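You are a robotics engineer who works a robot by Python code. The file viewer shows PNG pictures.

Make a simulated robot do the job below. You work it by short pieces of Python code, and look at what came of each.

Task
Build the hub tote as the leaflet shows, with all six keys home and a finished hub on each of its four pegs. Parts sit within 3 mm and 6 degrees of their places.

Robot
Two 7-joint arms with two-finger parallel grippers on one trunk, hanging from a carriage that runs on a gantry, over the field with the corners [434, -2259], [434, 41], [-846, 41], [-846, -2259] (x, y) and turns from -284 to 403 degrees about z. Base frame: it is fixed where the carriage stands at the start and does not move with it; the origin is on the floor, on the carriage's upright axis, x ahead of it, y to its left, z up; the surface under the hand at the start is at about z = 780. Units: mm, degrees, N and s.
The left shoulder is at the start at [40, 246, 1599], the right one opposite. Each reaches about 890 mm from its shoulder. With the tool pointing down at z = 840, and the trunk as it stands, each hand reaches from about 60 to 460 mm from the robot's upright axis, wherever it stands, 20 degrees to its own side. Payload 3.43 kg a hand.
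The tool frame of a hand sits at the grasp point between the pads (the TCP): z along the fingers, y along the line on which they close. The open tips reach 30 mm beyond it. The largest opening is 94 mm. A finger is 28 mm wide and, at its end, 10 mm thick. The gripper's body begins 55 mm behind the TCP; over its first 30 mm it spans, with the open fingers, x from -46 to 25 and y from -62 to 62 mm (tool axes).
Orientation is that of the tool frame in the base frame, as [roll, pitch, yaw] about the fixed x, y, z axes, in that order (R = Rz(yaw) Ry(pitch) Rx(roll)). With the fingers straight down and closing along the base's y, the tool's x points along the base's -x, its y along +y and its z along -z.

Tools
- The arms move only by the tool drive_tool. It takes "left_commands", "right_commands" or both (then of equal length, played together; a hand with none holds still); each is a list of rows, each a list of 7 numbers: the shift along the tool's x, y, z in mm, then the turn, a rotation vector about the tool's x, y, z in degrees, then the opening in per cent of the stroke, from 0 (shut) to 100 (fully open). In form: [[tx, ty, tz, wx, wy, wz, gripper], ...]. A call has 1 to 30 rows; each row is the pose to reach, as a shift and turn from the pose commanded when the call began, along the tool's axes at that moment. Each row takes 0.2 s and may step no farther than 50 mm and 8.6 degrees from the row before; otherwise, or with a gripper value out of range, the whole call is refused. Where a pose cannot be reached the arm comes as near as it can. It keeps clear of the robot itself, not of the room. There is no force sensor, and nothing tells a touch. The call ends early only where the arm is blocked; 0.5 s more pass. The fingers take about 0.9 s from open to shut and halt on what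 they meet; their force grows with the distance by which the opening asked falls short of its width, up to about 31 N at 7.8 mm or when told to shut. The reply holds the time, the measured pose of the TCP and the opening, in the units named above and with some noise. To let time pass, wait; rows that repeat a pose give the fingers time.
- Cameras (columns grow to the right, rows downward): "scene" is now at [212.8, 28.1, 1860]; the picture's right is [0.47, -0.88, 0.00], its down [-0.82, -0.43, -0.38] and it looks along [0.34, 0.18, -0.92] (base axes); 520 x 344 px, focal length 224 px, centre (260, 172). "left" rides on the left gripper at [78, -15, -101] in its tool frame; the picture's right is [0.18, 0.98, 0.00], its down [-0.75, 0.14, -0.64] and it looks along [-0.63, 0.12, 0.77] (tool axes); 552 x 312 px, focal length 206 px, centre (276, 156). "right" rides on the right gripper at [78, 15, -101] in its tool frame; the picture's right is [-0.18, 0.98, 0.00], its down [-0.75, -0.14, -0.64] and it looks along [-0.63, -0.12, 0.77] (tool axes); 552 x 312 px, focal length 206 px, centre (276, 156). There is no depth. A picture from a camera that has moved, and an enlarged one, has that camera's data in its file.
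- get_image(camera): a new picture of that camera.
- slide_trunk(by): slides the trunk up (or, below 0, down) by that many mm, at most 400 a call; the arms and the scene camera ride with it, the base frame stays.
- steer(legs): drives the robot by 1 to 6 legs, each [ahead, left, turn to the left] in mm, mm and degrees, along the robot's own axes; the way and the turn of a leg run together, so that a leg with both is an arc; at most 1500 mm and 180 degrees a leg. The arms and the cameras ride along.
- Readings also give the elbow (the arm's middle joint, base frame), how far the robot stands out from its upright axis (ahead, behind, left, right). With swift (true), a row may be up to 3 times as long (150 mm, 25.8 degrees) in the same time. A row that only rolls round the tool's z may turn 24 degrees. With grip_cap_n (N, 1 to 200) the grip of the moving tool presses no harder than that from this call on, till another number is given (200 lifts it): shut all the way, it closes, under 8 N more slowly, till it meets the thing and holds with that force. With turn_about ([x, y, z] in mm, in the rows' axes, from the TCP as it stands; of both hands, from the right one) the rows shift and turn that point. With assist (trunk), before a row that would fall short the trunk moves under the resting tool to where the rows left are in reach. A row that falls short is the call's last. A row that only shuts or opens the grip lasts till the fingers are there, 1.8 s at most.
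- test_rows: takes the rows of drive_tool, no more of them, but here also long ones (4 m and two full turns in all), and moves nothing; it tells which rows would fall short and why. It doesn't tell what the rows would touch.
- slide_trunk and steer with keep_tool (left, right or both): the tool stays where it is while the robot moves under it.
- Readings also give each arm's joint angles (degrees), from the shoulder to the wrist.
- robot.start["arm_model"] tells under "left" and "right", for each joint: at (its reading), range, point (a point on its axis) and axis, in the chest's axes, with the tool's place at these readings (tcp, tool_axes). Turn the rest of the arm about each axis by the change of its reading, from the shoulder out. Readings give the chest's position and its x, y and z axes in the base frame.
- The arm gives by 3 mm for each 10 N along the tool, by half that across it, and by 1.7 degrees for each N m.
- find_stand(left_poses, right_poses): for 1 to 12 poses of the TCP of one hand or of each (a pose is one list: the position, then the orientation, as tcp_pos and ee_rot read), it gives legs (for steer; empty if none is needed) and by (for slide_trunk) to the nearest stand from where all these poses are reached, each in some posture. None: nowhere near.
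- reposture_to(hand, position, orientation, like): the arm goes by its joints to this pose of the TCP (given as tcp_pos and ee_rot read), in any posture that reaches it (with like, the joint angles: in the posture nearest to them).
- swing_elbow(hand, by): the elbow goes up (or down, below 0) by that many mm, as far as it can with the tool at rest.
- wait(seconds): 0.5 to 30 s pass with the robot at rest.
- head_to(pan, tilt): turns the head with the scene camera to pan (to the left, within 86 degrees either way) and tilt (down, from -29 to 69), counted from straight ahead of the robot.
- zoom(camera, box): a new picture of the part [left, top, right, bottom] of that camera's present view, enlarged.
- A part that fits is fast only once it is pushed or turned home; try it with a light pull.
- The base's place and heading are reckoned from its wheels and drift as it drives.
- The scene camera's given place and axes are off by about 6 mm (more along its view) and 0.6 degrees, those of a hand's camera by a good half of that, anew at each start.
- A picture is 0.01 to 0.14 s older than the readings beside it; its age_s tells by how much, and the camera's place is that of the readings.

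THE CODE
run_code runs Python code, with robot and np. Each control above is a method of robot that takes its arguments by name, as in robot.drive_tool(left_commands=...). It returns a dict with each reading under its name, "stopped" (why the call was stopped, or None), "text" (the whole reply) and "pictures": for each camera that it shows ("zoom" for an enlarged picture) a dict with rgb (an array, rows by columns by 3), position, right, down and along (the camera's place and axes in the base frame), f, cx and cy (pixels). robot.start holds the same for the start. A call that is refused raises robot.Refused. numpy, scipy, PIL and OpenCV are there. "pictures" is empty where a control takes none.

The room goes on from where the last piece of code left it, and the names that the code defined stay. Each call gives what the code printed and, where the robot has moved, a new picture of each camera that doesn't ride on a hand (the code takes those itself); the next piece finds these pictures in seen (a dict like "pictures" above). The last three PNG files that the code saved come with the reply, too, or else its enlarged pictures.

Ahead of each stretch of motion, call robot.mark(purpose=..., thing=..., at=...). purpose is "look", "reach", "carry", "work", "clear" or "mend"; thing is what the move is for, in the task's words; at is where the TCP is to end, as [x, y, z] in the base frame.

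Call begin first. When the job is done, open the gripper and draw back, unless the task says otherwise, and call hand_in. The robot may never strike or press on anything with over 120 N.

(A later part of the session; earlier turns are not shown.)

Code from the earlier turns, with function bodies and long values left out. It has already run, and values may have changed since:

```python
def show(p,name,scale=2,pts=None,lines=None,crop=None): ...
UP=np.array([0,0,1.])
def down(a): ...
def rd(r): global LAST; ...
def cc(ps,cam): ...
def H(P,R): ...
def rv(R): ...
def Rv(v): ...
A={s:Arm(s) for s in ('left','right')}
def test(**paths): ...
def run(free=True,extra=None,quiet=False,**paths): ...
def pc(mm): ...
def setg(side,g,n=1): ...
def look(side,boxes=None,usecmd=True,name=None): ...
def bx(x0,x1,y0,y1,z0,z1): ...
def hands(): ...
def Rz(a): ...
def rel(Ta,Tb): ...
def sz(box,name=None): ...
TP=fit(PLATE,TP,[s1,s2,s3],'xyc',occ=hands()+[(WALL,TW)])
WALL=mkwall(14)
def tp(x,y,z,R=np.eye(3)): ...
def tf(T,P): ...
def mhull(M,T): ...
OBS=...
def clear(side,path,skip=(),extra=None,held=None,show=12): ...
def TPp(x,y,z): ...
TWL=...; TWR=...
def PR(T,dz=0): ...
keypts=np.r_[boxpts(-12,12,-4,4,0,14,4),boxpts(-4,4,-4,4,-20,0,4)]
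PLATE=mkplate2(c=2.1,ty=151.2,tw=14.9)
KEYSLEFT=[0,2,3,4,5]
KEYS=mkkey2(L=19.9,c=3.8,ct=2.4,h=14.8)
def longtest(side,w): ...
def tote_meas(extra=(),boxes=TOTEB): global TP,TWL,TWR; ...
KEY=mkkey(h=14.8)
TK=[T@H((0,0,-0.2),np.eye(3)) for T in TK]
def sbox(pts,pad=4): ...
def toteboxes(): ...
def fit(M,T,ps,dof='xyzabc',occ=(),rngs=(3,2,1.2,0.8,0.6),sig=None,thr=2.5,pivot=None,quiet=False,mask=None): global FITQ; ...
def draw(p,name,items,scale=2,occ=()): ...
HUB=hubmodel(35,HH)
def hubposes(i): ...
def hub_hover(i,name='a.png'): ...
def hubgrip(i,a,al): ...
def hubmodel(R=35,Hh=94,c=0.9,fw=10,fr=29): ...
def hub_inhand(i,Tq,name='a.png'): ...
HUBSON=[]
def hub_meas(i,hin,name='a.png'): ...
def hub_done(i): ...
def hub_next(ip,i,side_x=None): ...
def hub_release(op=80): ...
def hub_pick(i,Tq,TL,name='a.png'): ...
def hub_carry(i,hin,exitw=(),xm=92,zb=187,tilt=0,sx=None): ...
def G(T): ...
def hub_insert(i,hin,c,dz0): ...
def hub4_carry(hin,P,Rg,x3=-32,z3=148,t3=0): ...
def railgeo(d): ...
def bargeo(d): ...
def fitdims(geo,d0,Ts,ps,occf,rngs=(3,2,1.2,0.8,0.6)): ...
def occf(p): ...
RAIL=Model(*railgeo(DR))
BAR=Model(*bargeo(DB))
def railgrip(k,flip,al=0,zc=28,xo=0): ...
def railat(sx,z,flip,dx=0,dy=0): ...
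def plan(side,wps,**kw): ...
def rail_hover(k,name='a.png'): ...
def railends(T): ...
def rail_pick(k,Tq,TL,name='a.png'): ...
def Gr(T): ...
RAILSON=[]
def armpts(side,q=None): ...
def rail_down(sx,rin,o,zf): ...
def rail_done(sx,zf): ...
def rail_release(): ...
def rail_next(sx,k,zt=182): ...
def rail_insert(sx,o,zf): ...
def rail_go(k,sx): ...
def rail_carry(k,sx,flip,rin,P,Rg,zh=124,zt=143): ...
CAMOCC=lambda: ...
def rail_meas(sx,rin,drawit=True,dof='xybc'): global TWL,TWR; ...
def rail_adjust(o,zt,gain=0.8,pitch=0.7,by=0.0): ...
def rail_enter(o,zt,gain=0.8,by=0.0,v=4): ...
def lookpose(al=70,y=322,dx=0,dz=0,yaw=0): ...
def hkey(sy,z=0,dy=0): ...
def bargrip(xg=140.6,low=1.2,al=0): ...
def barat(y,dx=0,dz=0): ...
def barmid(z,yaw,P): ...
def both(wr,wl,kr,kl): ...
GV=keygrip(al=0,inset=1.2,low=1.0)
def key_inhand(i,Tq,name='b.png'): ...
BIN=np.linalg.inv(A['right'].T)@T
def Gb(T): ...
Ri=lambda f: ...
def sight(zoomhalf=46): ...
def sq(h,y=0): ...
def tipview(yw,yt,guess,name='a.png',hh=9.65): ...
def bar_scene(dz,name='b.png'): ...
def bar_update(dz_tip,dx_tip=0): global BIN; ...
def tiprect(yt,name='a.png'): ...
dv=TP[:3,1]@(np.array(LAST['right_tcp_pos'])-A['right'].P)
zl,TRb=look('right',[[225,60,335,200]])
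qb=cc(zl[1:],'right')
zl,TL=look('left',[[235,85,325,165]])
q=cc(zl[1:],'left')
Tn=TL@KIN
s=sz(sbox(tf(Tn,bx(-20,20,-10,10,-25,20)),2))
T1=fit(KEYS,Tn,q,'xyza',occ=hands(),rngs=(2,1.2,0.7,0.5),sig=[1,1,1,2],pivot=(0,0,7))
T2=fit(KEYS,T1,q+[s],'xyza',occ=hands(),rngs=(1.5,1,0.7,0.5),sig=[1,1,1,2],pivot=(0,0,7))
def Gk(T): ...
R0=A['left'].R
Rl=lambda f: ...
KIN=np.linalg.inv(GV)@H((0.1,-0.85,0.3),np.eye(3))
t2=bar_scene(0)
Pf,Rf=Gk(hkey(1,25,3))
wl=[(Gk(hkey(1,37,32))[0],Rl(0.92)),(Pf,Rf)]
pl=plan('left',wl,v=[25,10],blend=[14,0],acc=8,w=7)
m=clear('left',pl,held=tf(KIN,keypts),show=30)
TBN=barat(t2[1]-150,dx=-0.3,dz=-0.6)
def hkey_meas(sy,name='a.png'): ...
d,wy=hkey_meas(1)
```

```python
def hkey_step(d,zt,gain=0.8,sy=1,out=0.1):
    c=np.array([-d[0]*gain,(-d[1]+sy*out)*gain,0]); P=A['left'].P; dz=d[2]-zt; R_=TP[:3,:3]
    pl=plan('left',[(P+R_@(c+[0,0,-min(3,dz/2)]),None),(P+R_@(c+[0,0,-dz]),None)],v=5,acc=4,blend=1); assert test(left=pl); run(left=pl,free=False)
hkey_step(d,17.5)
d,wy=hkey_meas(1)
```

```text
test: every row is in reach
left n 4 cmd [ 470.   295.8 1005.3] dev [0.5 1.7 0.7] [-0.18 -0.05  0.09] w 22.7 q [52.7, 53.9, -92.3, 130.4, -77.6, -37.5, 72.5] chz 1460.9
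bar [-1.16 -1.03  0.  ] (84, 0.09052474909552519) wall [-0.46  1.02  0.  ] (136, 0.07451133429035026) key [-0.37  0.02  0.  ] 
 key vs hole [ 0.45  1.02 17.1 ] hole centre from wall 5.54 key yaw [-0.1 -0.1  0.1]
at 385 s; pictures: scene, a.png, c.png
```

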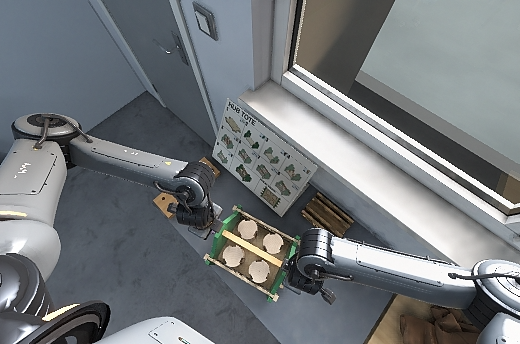

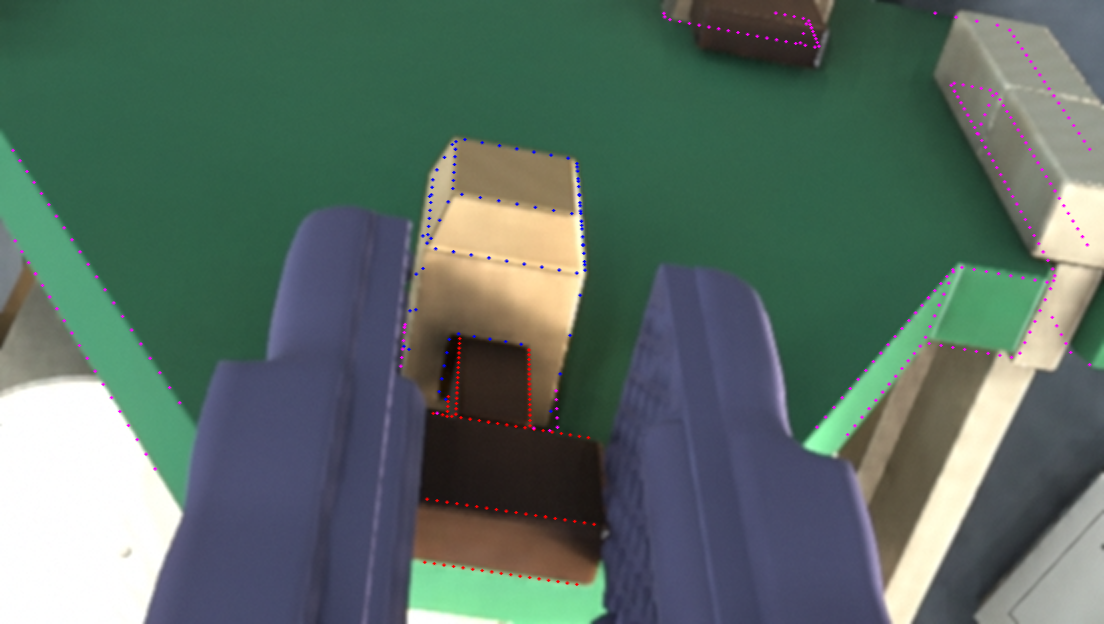

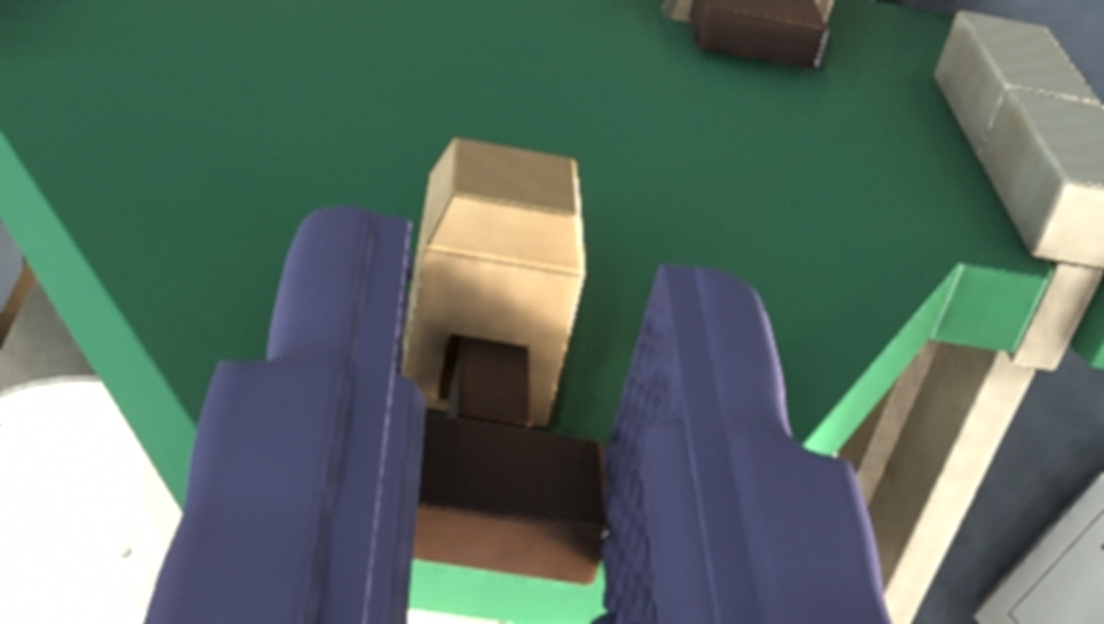

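```python
hkey_step(d,8,gain=0.75)
dev=LAST['left_tcp_pos'][2]-A['left'].P[2]; d,wy=hkey_meas(1); assert dev<2 and abs(d[:2]).max()<1.3 and d[2]<10
robot.mark(purpose='work',thing='handle key',at=[float(v) for v in Gk(hkey(1))[0]])
z0=LAST['left_tcp_pos'][2]; hkey_step(d,-2.5,gain=0.5); print('went',LAST['left_tcp_pos'][2]-z0)
d,wy=hkey_meas(1)
```

```text
test: every row is in reach
left n 4 cmd [469.8 295.1 996.2] dev [ 1.  -0.4 -0.4] [-0.18 -0.05  0.09] w 22.7 q [54.7, 53.5, -96.5, 128.9, -73.8, -38.0, 70.8] chz 1461.4
bar [ 0.55 -1.16  0.  ] (77, 0.0862205382032568) wall [-0.49 -1.53  0.  ] (94, 0.05188002285150138) key [-0.44 -0.19  0.  ] 
 key vs hole [-0.07  0.63  7.74] hole centre from wall 6.38 key yaw [-0.2 -0.   0.1]
test: every row is in reach
left n 4 cmd [469.9 294.8 985.9] dev [1.2 1.3 3. ] [-0.47 -0.12  0.19] w 22.7 q [53.8, 53.5, -96.7, 127.8, -72.3, -38.5, 69.0] chz 1461.6
went -6.899999999999977
bar [-1.3  -0.99  0.  ] (77, 0.07756211425052323) wall [-0.4   1.74  0.  ] (106, 0.059036376639212115) key [ 0.   -0.19  0.  ] 
 key vs hole [ 0.65 -0.53 -0.58] hole centre from wall 4.97 key yaw [-0.4 -0.   0.1]
at 388 s; pictures: scene, a.png, c.png
```

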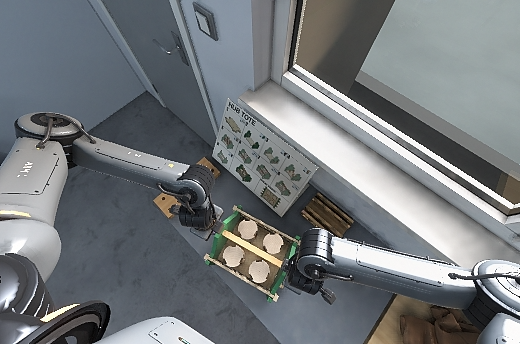

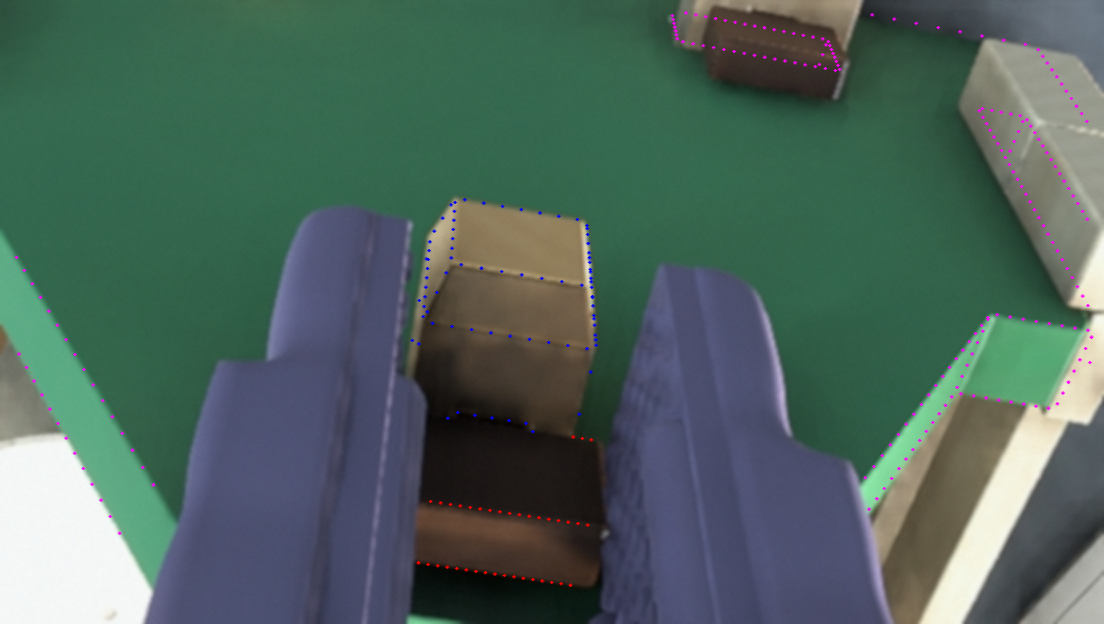

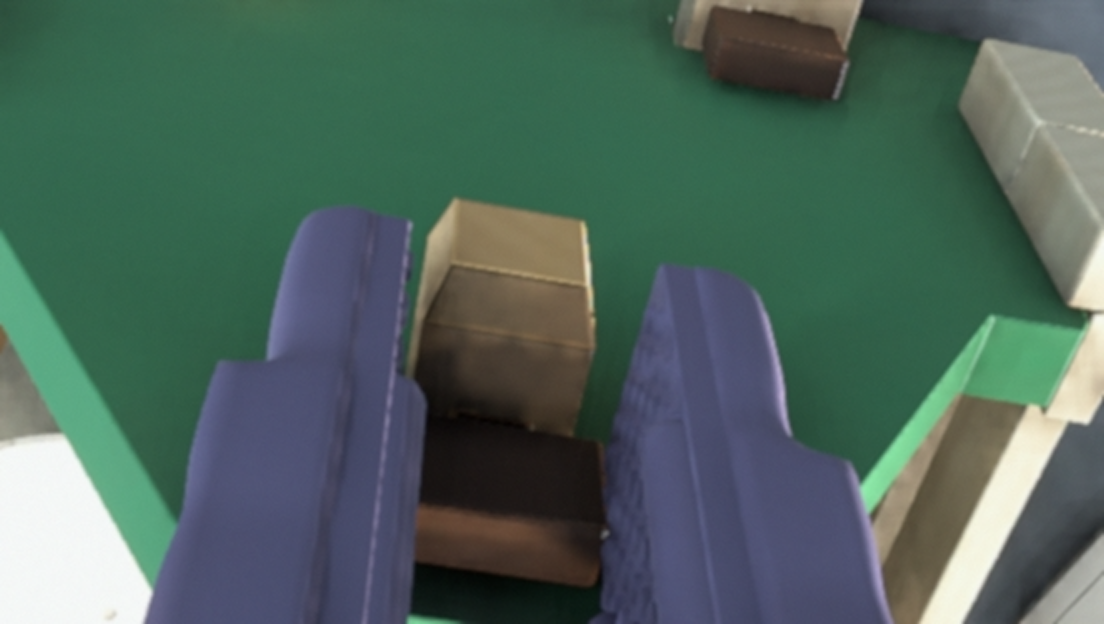

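```python
robot.mark(purpose='clear',thing='handle key',at=[float(v) for v in A['left'].P+UP*30])
T=H(A['left'].P+UP*2.8,A['left'].R); run(left=[(T,0),(T,pc(36))],free=False)
OBS['keyHL']=mhull(KEY,hkey(1,-0.8))
P=A['left'].P; Tk=TK[5]@GV; R0=A['left'].R; Rl=lambda f: Rv(rv(Tk[:3,:3]@R0.T)*f)@R0
wl=[(P+TP[:3,:3]@[0,22,9],None),(P+TP[:3,:3]@[40,90,0],Rl(0.3)),PR(Tk,85),PR(Tk,24)]
pl=plan('left',wl,v=[12,32,35,13],blend=[10,30,25,0],acc=9); m=clear('left',pl,show=25); assert test(left=pl) and m>2
robot.mark(purpose='reach',thing='handle key',at=[float(v) for v in Tk[:3,3]])
Tr=A['right'].T; Tr2=H(Tr[:3,3]-TP[:3,1]*1.3,Tr[:3,:3])
run(left=pl,right=[(Tr,0)]*5+[(Tr2,0)],free=['left'])
t2=bar_scene(-0.3)
zl,TLk=look('left',[[205,60,355,165]]); qk=cc(zl[1:],'left')
Tqk=fit(KEY,TK[5],qk,'xy',occ=hands(),rngs=(2.5,1.5,1,0.7,0.5)); draw(qk[0],'a.png',[(KEY,Tqk)],occ=hands())
zl,TRb=look('right',[[225,60,335,200]]); show(zl[1],'c.png')
```

```text
left n 2 cmd [469.9 294.8 988.7] dev [1.1 1.3 0.2] [-0.47 -0.12  0.19] w 35.8 q [53.8, 53.6, -96.6, 127.8, -72.4, -38.4, 69.1] chz 1461.3
clear(18 rows): fing-keyHL 5@1, fing-wallL 6@1, fing-baron 7@1, fing-keysleft 10@18
test: every row is in reach
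left n 18 cmd [620.4 529.9 862.6] dev [0.6 0.3 0.4] [0.   0.1  0.38] w 35.8 q [53.6, 47.7, -94.9, 65.9, -50.8, -9.1, 0.2] chz 1463.2
right n 18 cmd [544.   20.6 973.2] dev [ 0.8  0.9 -0.1] [0.06 0.26 0.16] w 17.8 q [66.9, 18.1, -113.6, 115.7, -71.1, -33.0, 96.4] chz 1463.2
tip by scene [ -0.87 149.57 169.7 ] by command [  0.1 149.5 170.3] (48, 0.11224207704794459)
fit xy [-0.14  1.6 ] sd [0.05 0.08] n 109 med 0.11
at 393 s; pictures: scene, b.png, a.png, c.png
```

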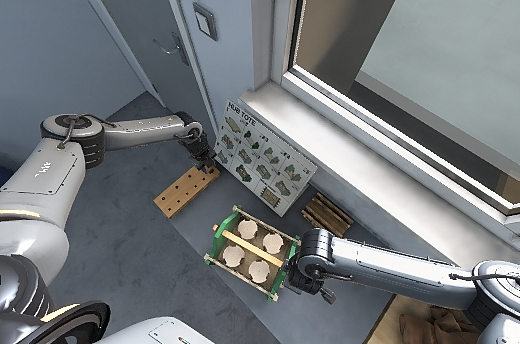

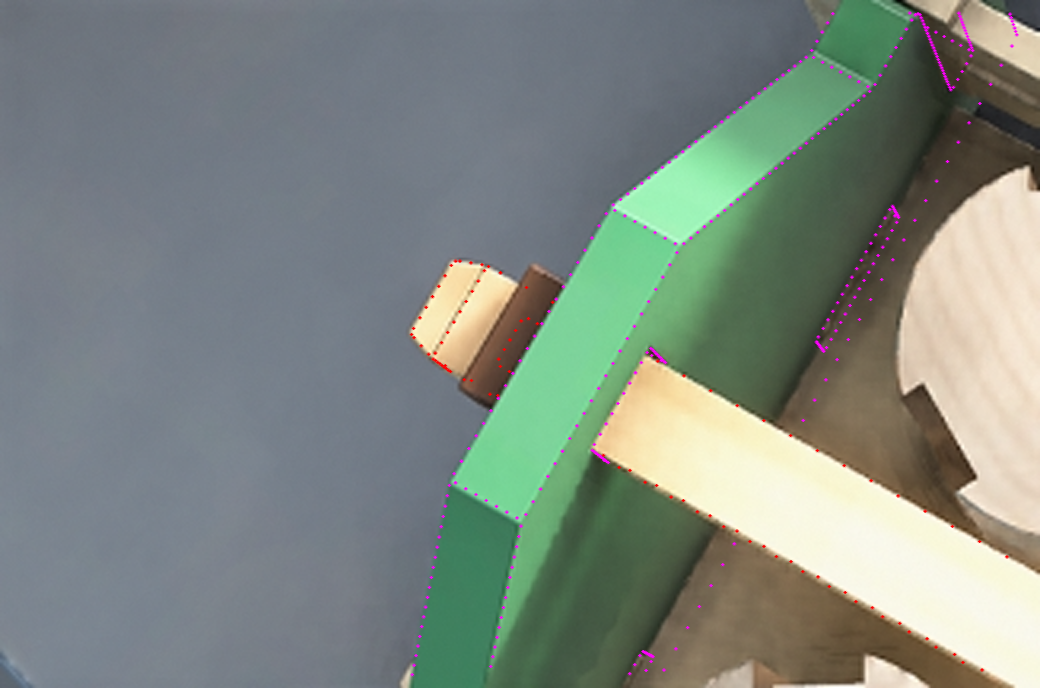

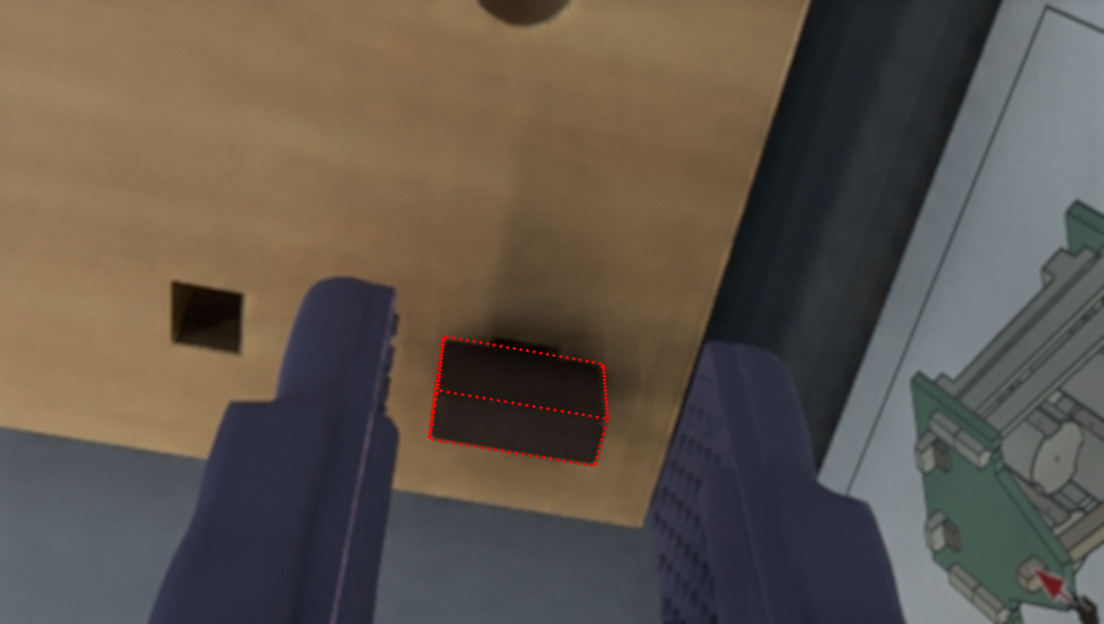

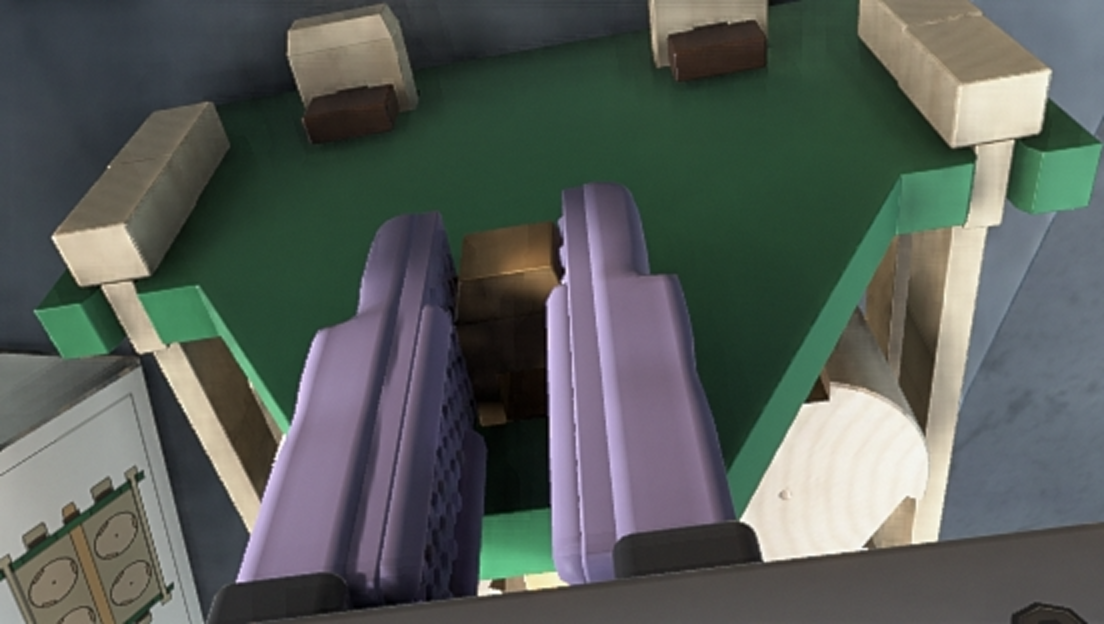

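```python
TBN=barat(t2[1]-150,dx=0,dz=-0.6); OBS['baron']=mhull(BAR,TBN)
Tqk2=Tqk.copy(); Tqk2[:3,3]=Tqk[:3,3]*0.6+TK[5][:3,3]*0.4
Pl=A['left'].P+(Tqk2@GV)[:3,3]-TLk[:3,3]+UP*0.3
robot.mark(purpose='clear',thing='handle bar',at=[635.,-330.,1000.])
run(right=setg('right',pc(34)),free=False)
P=A['right'].P; pr=plan('right',[(P-TP[:3,1]*45+UP*4,None),(np.array([635,-330,1000]),None)],v=[18,38],blend=[25,0],acc=10); m=clear('right',pr,show=20); assert m>1.5 and test(right=pr)
pl=plan('left',[(Pl,(TK[5]@GV)[:3,:3])],v=9,acc=6)
robot.mark(purpose='reach',thing='handle key',at=[float(v) for v in Pl])
run(right=pr,left=pl,free=['right'])
run(left=setg('left',0),free=False); assert 21.5<LAST['left_grip_width']<24
KIN=key_inhand(5,Tqk,'a.png'); print(LAST['left_tcp_pos'],Pl)
ss=tote_meas(boxes=toteboxes(),extra=[(HUB(s,T),T) for T in HUBSON]+[(RAIL,T) for T in RAILSON]+[(BAR,TBN)])
s=sz(sbox(tf(TP,bx(-30,30,-160,-90,150,200)),2)); T=fit(BAR,TBN,[s],'xy',occ=[(WALL,TWR)],rngs=(2,1.2,0.7),mask=lambda P:P[:,0]>90); print((np.linalg.inv(TP)@T)[:3,3]); draw(s,'b.png',[(BAR,T),(WALL,TWR)]); TBN=T
```

```text
right n 1 cmd [544.   20.6 973.2] dev [ 0.8  0.9 -0.2] [0.06 0.26 0.16] w 34.5 q [66.9, 18.1, -113.6, 115.7, -71.1, -33.0, 96.4] chz 1463.2
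clear(15 rows): fing-wallR 5@1, fing-baron 8@2
test: every row is in reach
right n 15 cmd [ 635. -330. 1000.] dev [ 0.3  0.6 -0.7] [0.15 0.29 0.16] w 34.5 q [75.9, 88.4, -119.8, 122.1, -50.9, -21.9, 25.7] chz 1462.8
left n 15 cmd [620.3 530.7 837.9] dev [-0.7  1.3 -0.5] [0.   0.1  0.38] w 35.8 q [52.6, 44.1, -97.7, 59.8, -47.4, -6.5, -0.8] chz 1462.8
left n 1 cmd [620.3 530.7 837.9] dev [-0.6  1.4 -0.5] [-0.   -0.   -0.22] w 22.9 q [52.6, 44.1, -97.8, 59.8, -47.3, -6.5, -1.2] chz 1462.8
fit xyz [-0.22 -0.57 -0.28] sd [0.18 0.45 0.57] n 42 med 0.06
key in hand (array([-0.22, -0.57, -0.28]), array([-0.,  0.,  0.]))
[619.7, 532.1, 837.4] [620.27742113 530.69000857 837.93961478]
plate moved (array([-0.11,  0.03,  0.  ]), array([0.  , 0.  , 0.02]))
  wall (array([ -0.36, 118.03,   0.  ]), array([ 0.08, -0.  ,  0.15]))
  wall (array([  -0.13, -118.32,    0.  ]), array([ 0.01, -0.  , -0.02]))
fit xy [-0.33 -0.16] sd [0.08 0.06] n 71 med 0.16
[  0.04465495  -0.12984482 160.6       ]
at 397 s; pictures: scene, a.png, b.png
```

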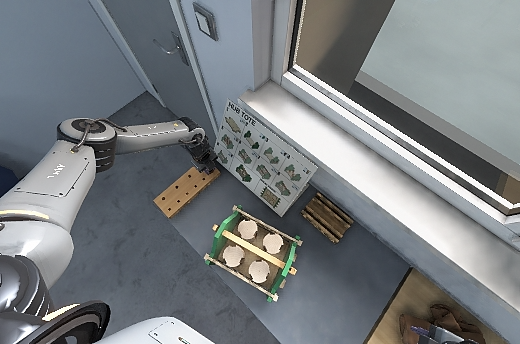

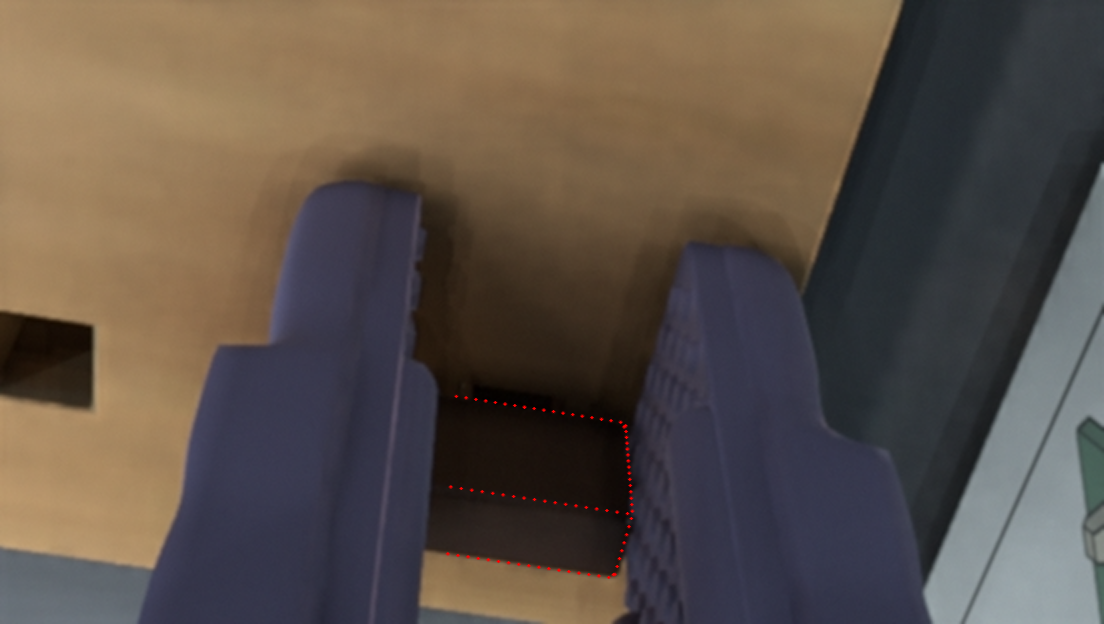

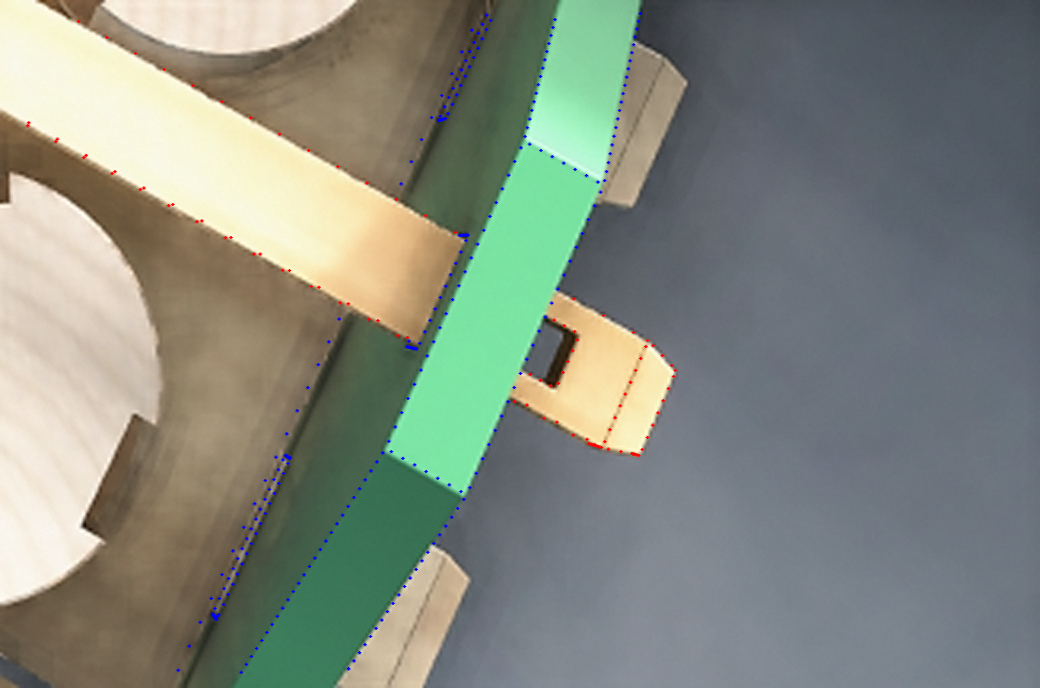

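```python
KEYSLEFT.remove(5); OBS.pop('keysleft',None)
KIN=np.linalg.inv(GV)@H((-0.1,-0.2,0.25),np.eye(3))
P=A['left'].P; R0=A['left'].R
def hk2(z,dy): return tp(0,-129.5-dy,178.3+z,Rz(180))
Pf,Rf=Gk(hk2(25.5,2.5))
wl=[(P+UP*42,None),(np.array([585,440,985]),down(62)),(TPp(62,130,243),down(25)),(TPp(62,-40,243),down(-30)),(Gk(hk2(36,26))[0]+TP[:3,0]*22,down(-72)),(Pf,Rf)]
pl=plan('left',wl,v=[12,36,38,38,34,10],blend=[12,35,35,35,12,0],acc=10,w=8.2); m=clear('left',pl,held=tf(KIN,keypts),show=30,skip=[('block','held')]); clear('left',pl[:-4],held=tf(KIN,keypts),show=30,skip=[('block','held')]); test(left=pl)
print(longtest('left',wl+[Gk(hk2(-3,0))]))
```

```text
clear(31 rows): held-wallR -3@25, fing-block 3@1, fing-wallR 5@31, held-baron 6@31, held-bench 10@1, held-wallL 15@15, fing-wallL 26@14, fing-baron 27@31
clear(27 rows): held-wallR -3@25, fing-block 3@1, held-bench 10@1, fing-wallR 14@23, held-wallL 15@15, held-baron 16@27, fing-wallL 26@14
test: every row is in reach
every row is in reach
at 397 s; pictures: scene
```

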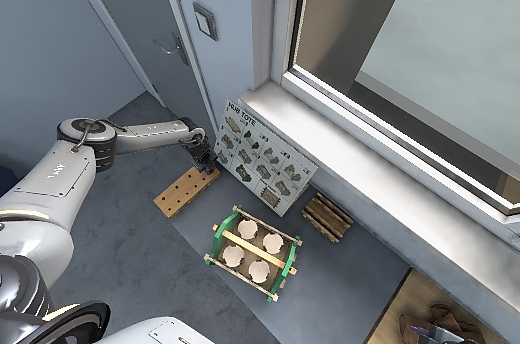

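```python
wl=[(P+UP*42,None),(np.array([595,440,985]),down(58)),(TPp(80,125,243),down(18)),(TPp(84,-150,243),down(-55)),(Gk(hk2(36,24))[0]+TP[:3,0]*10,down(-74)),(Pf,Rf)]
pl=plan('left',wl,v=[13,40,42,42,30,10],blend=[12,35,35,25,10,0],acc=11,w=8.3); m=clear('left',pl,held=tf(KIN,keypts),show=30,skip=[('block','held')]); m2=clear('left',pl[:-4],held=tf(KIN,keypts),show=30,skip=['block','bench']); ok=test(left=pl)
r=longtest('left',wl+[Gk(hk2(-3,0))]); print(r)
assert ok and m>2.5 and m2>12 and r.startswith('every')
robot.mark(purpose='carry',thing='handle key',at=[float(v) for v in Gk(hk2(0,0))[0]])
run(left=pl)
d,wy=hkey_meas(-1)
```

```text
clear(29 rows): held-wallR 3@29, fing-block 3@1, fing-wallR 5@29, held-baron 6@29, held-bench 10@1, fing-baron 27@29
clear(25 rows): held-baron 16@25, held-wallR 16@24, fing-wallR 19@24
test: every row is in reach
every row is in reach
left n 29 cmd [ 544.3   18.5 1014.3] dev [1.5 0.9 0.3] [-0.22  0.04  0.39] w 22.9 q [79.5, -8.1, -116.0, 104.8, -68.4, -16.1, -67.7] chz 1462.2
bar [ 0.74 -0.42  0.  ] (84, 0.10176728825477485) wall [-0.77  0.93  0.  ] (137, 0.13890265002666882) key [ 0.01 -0.03 -0.  ] 
 key vs hole [ 1.44 -1.4  26.04] hole centre from wall 5.57 key yaw [ 0.2 -0.1  0.4]
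at 404 s; pictures: scene, a.png, c.png
```

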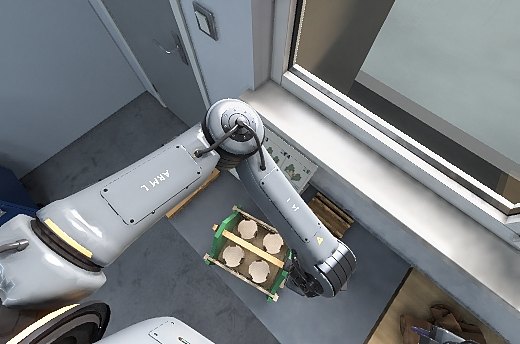

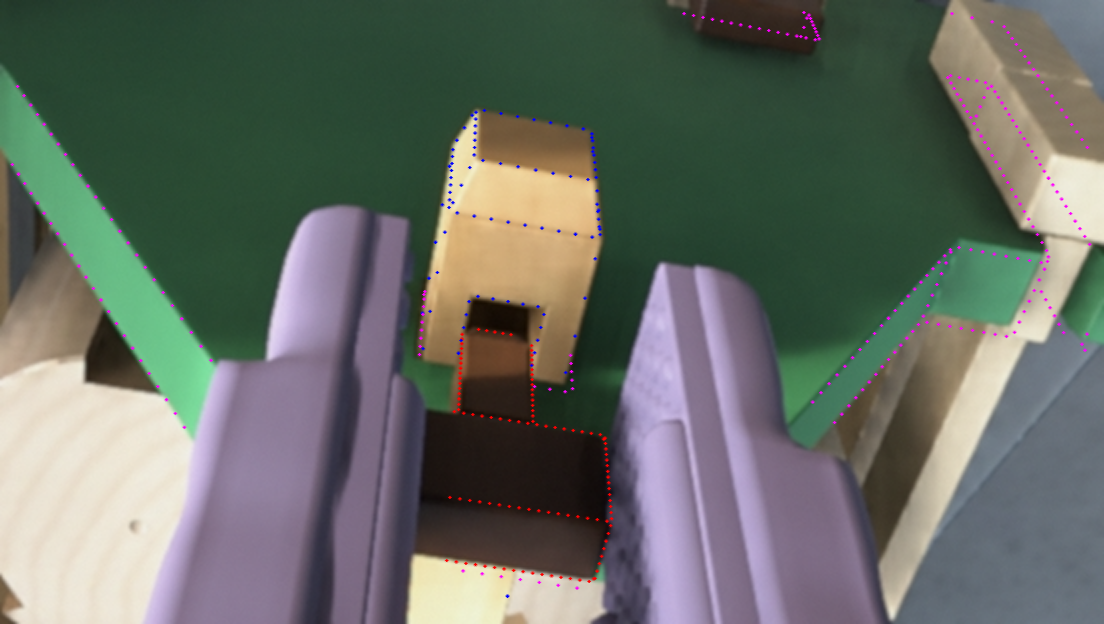

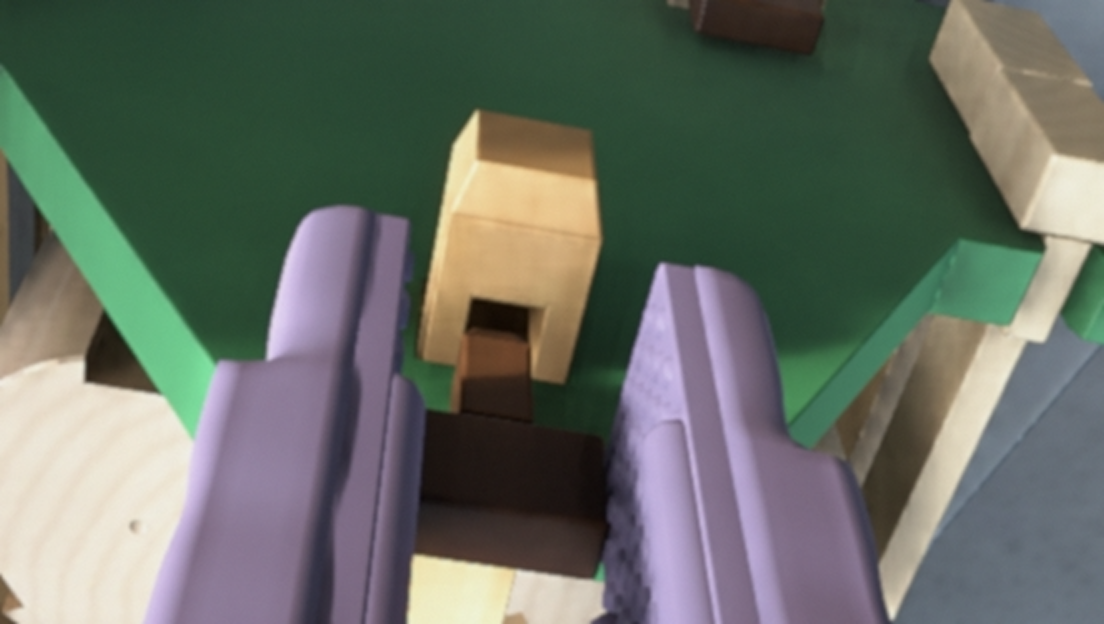

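```python
hkey_step(d,17.5,sy=-1,out=0.5,gain=0.75)
d,wy=hkey_meas(-1)
```

```text
test: every row is in reach
left n 4 cmd [ 543.4   19.  1005.9] dev [1.6 1.  1.9] [-0.33  0.11  0.35] w 22.9 q [78.8, -8.2, -116.8, 104.1, -67.8, -16.7, -68.3] chz 1462.2
bar [ 0.68 -0.15  0.  ] (76, 0.09861993195246292) wall [-0.44  0.59  0.  ] (113, 0.0987835004836411) key [ 0.04 -0.02  0.  ] 
 key vs hole [-0.   -0.56 18.48] hole centre from wall 5.18 key yaw [ 0.2 -0.2  0.4]
at 405 s; pictures: scene, a.png, c.png
```

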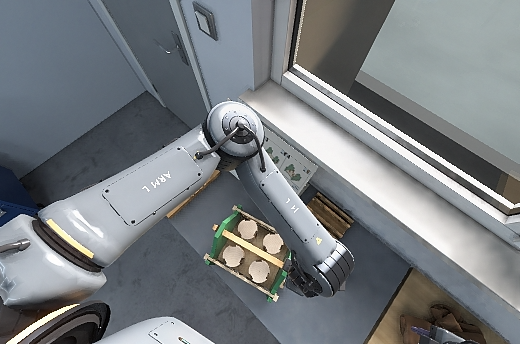

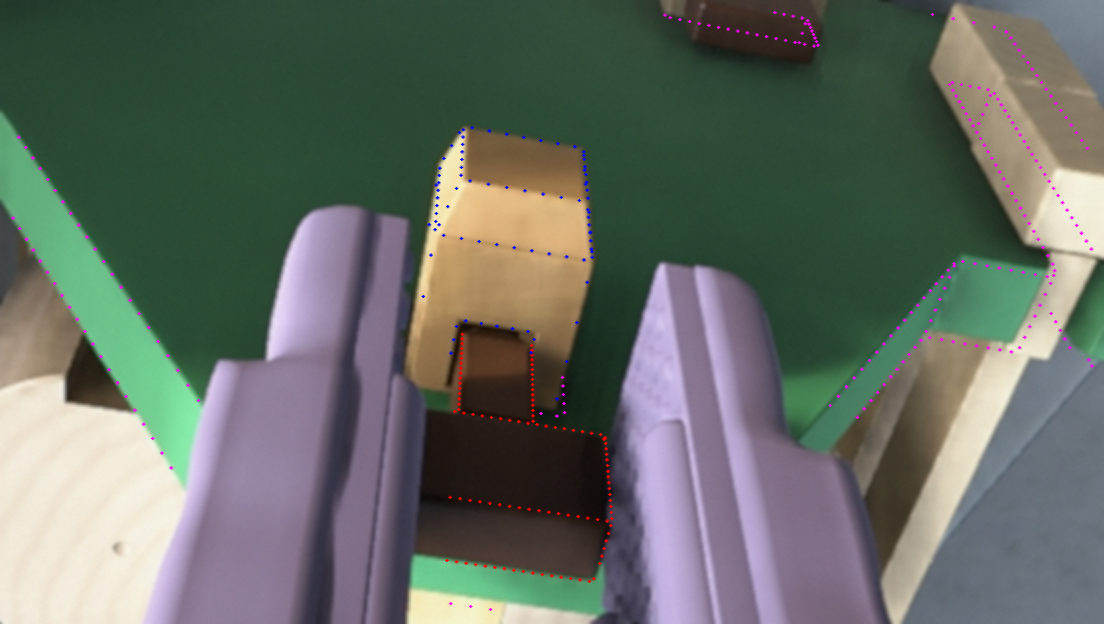

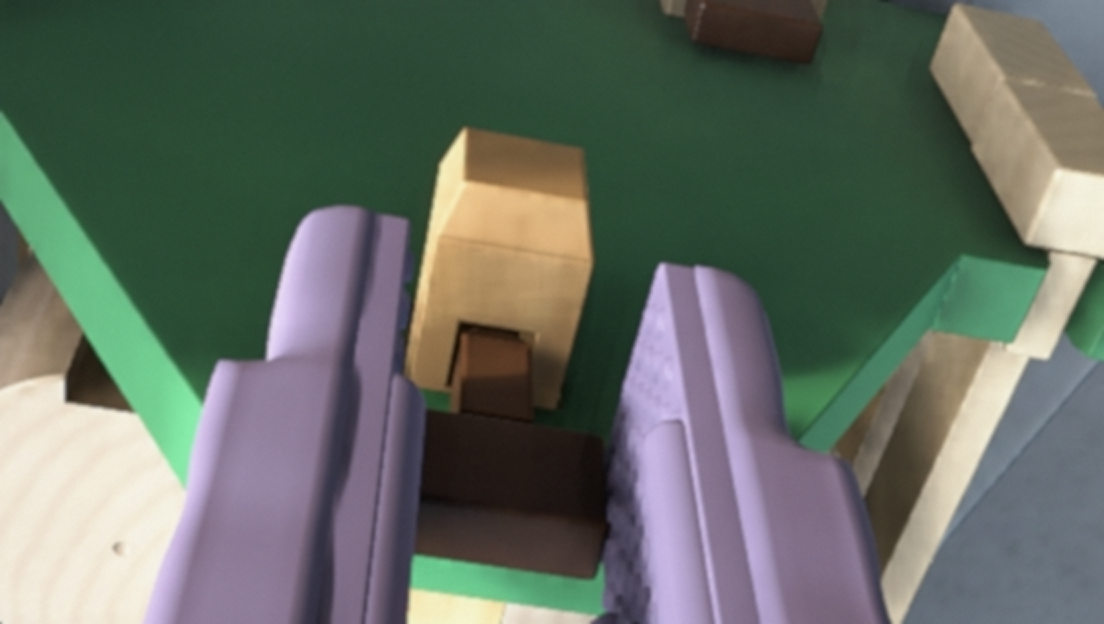

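```python
z0=LAST['left_tcp_pos'][2]; hkey_step(d,9,sy=-1,out=0.55,gain=0.7); print('went',LAST['left_tcp_pos'][2]-z0)
d,wy=hkey_meas(-1)
```

```text
test: every row is in reach
left n 4 cmd [543.4  19.  996.5] dev [1.4 1.  0.8] [-0.23  0.14  0.36] w 22.9 q [77.8, -8.6, -117.8, 102.6, -66.8, -17.2, -69.3] chz 1462.2
went -10.5
bar [ 1.38 -0.54  0.  ] (77, 0.11592503202654235) wall [-0.06 -0.3  -0.  ] (106, 0.11506361393959416) key [-0.04 -0.1   0.  ] 
 key vs hole [0.31 0.12 8.25] hole centre from wall 4.98 key yaw [ 0.2 -0.2  0.3]
at 406 s; pictures: scene, a.png, c.png
```

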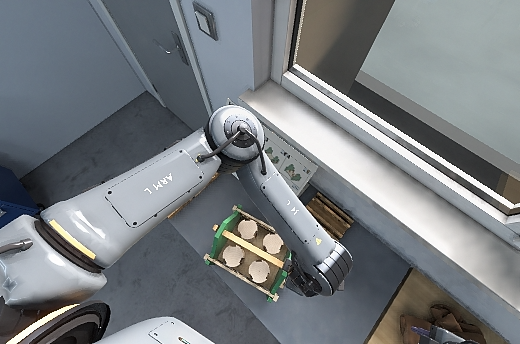

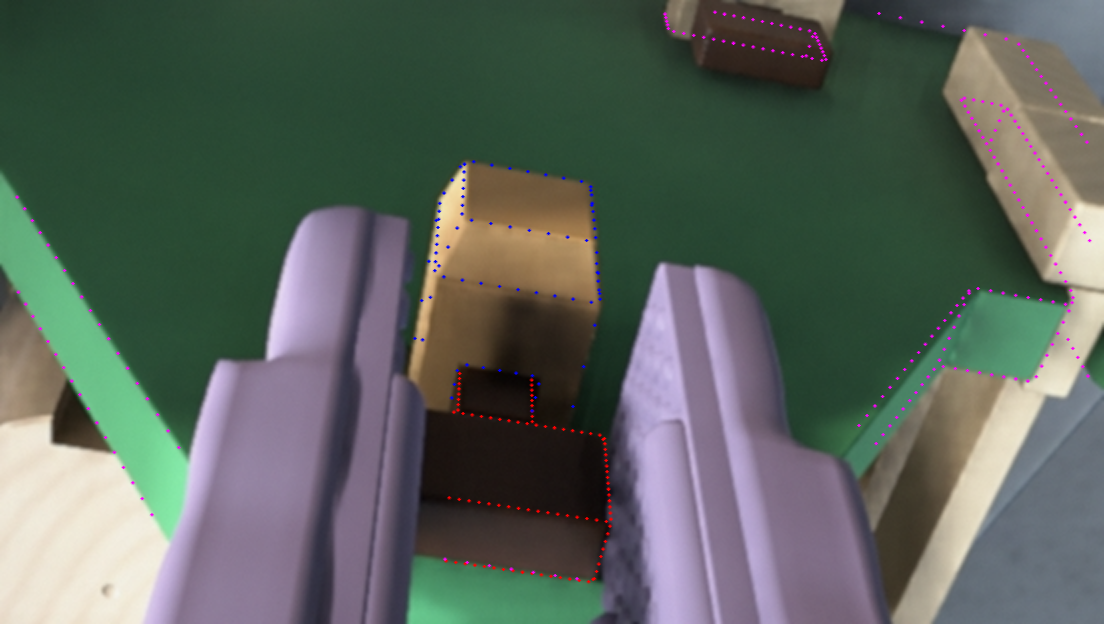

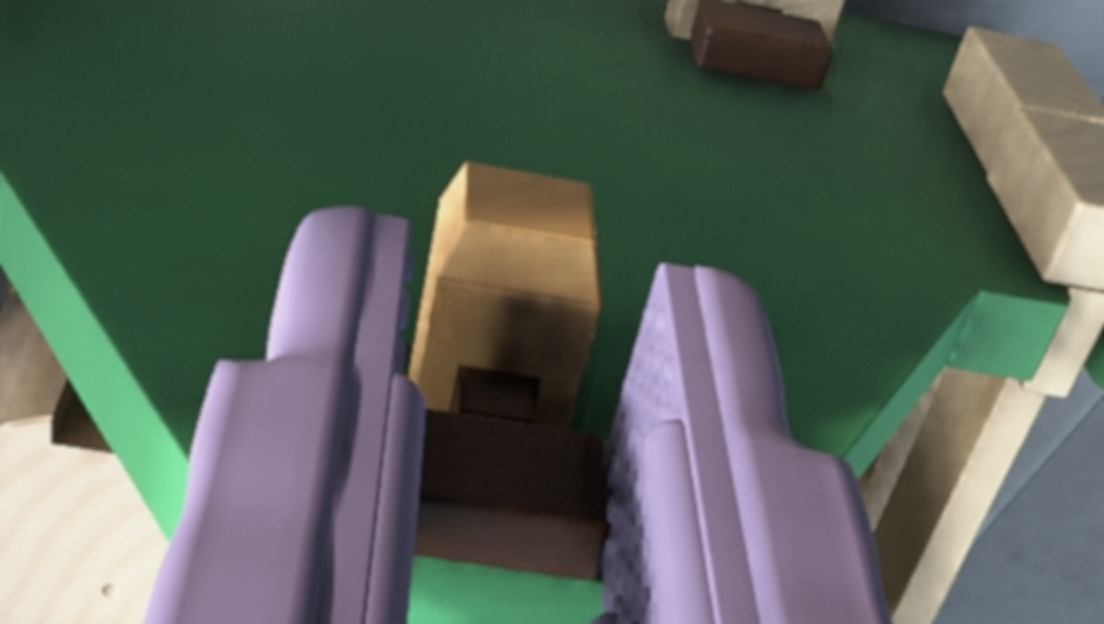

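```python
robot.mark(purpose='work',thing='handle key',at=[float(v) for v in Gk(hk2(0,0))[0]])
z0=LAST['left_tcp_pos'][2]; hkey_step(d,-3,sy=-1,out=0.3,gain=0.5); print('went',LAST['left_tcp_pos'][2]-z0,LAST['left_tcp_pos'])
d,wy=hkey_meas(-1)
```

```text
test: every row is in reach
left n 4 cmd [543.3  18.8 985.2] dev [0.7 0.5 3.9] [-0.23  0.14  0.36] w 22.9 q [76.9, -8.8, -118.6, 101.5, -66.1, -17.8, -70.1] chz 1462.3
went -8.199999999999932 [544.0, 19.3, 989.1]
bar [ 2.59 -0.12  0.  ] (62, 0.1574915562468534) wall [-0.07 -1.01  0.  ] (93, 0.07538858876189651) key [-0.26 -0.16  0.  ] 
 key vs hole [-0.14  0.78 -1.31] hole centre from wall 5.48 key yaw [ 0.2 -0.2  0.4]
at 407 s; pictures: scene, a.png, c.png
```

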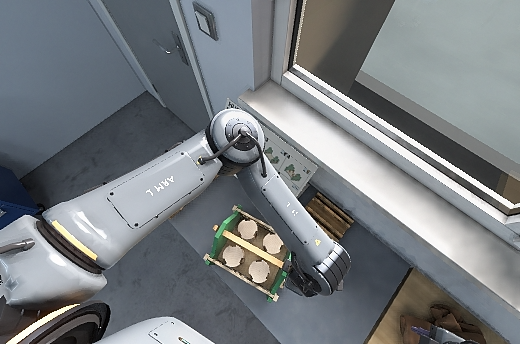

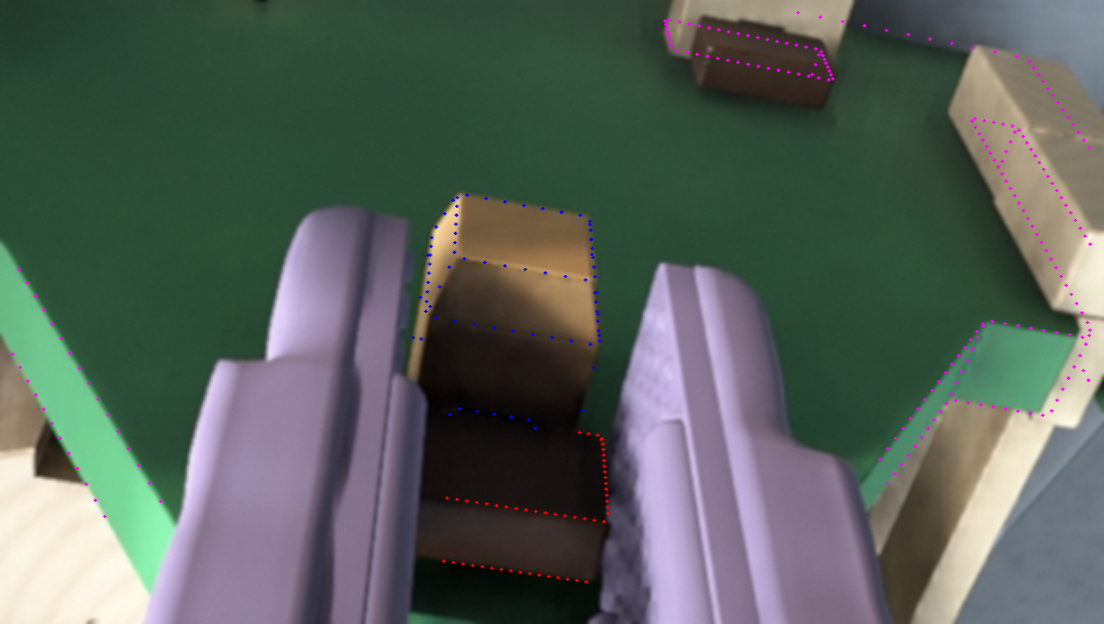

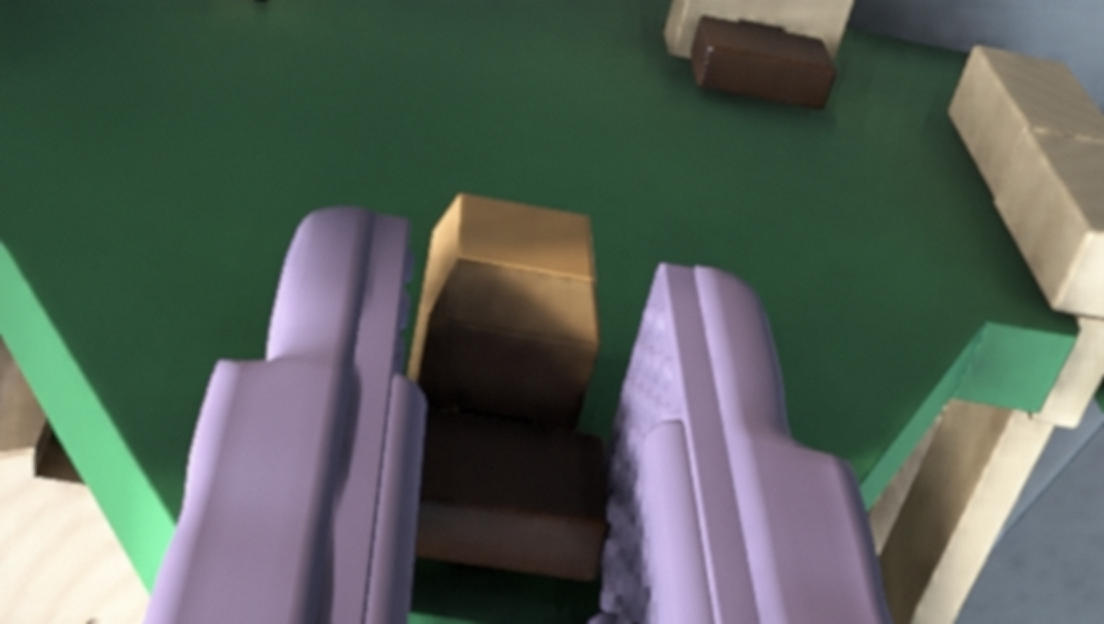

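```python
robot.mark(purpose='clear',thing='handle key',at=[470.,420.,1080.])
T=H(A['left'].P+UP*3.5,A['left'].R); run(left=[(T,0),(T,pc(40))],free=False)
OBS['keyHR']=mhull(KEY,hk2(0,0))
P=A['left'].P
pl=plan('left',[(P+TP[:3,:3]@[0,-14,8],None),(P+TP[:3,:3]@[12,-24,52],None)],v=[12,22],blend=[10,0],acc=8); m=clear('left',pl,show=20); assert test(left=pl) and m>2
run(left=pl)
zl,TL=look('left',[[130,0,430,170],[232,70,332,150]]); qR=cc(zl[1:],'left'); show(qR[0],'a.png'); show(qR[1],'b.png')
Tb_=fit(BAR,TBN,qR[1:],'xy',occ=hands()[:1]+[(KEY,hk2(0,0)),(WALL,TWR)],rngs=(2,1.2,0.7,0.5),mask=lambda P:P[:,0]>136)
Tk_=fit(KEY,Tb_@H((129.12,0,17.6),Rz(-90)),qR[1:],'xzc',occ=hands()[:1]+[(BAR,Tb_),(WALL,TWR)],rngs=(2,1.2,0.7,0.5)); draw(qR[1],'c.png',[(KEY,Tk_),(BAR,Tb_)],occ=hands()[:1]+[(WALL,TWR)]);
```

```text
left n 2 cmd [543.3  18.8 988.7] dev [0.9 0.1 2.3] [-0.16  0.26 -0.04] w 39.9 q [77.1, -8.8, -118.5, 101.7, -66.2, -17.6, -70.2] chz 1462.1
clear(6 rows): fing-wallR 5@1, fing-keyHR 7@1, fing-baron 10@1
test: every row is in reach
left n 6 cmd [ 561.    -1.3 1040.7] dev [0.8 0.2 0.2] [-0.16  0.26 -0.04] w 39.9 q [81.8, -10.6, -112.2, 102.2, -71.2, -12.1, -67.7] chz 1462.2
fit xy [1.81 0.02] sd [0.08 0.07] n 55 med 0.09
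fit xzc [-0.12  0.21  0.61] sd [0.05 0.07 0.4 ] n 133 med 0.1
at 409 s; pictures: scene, a.png, b.png, c.png
```

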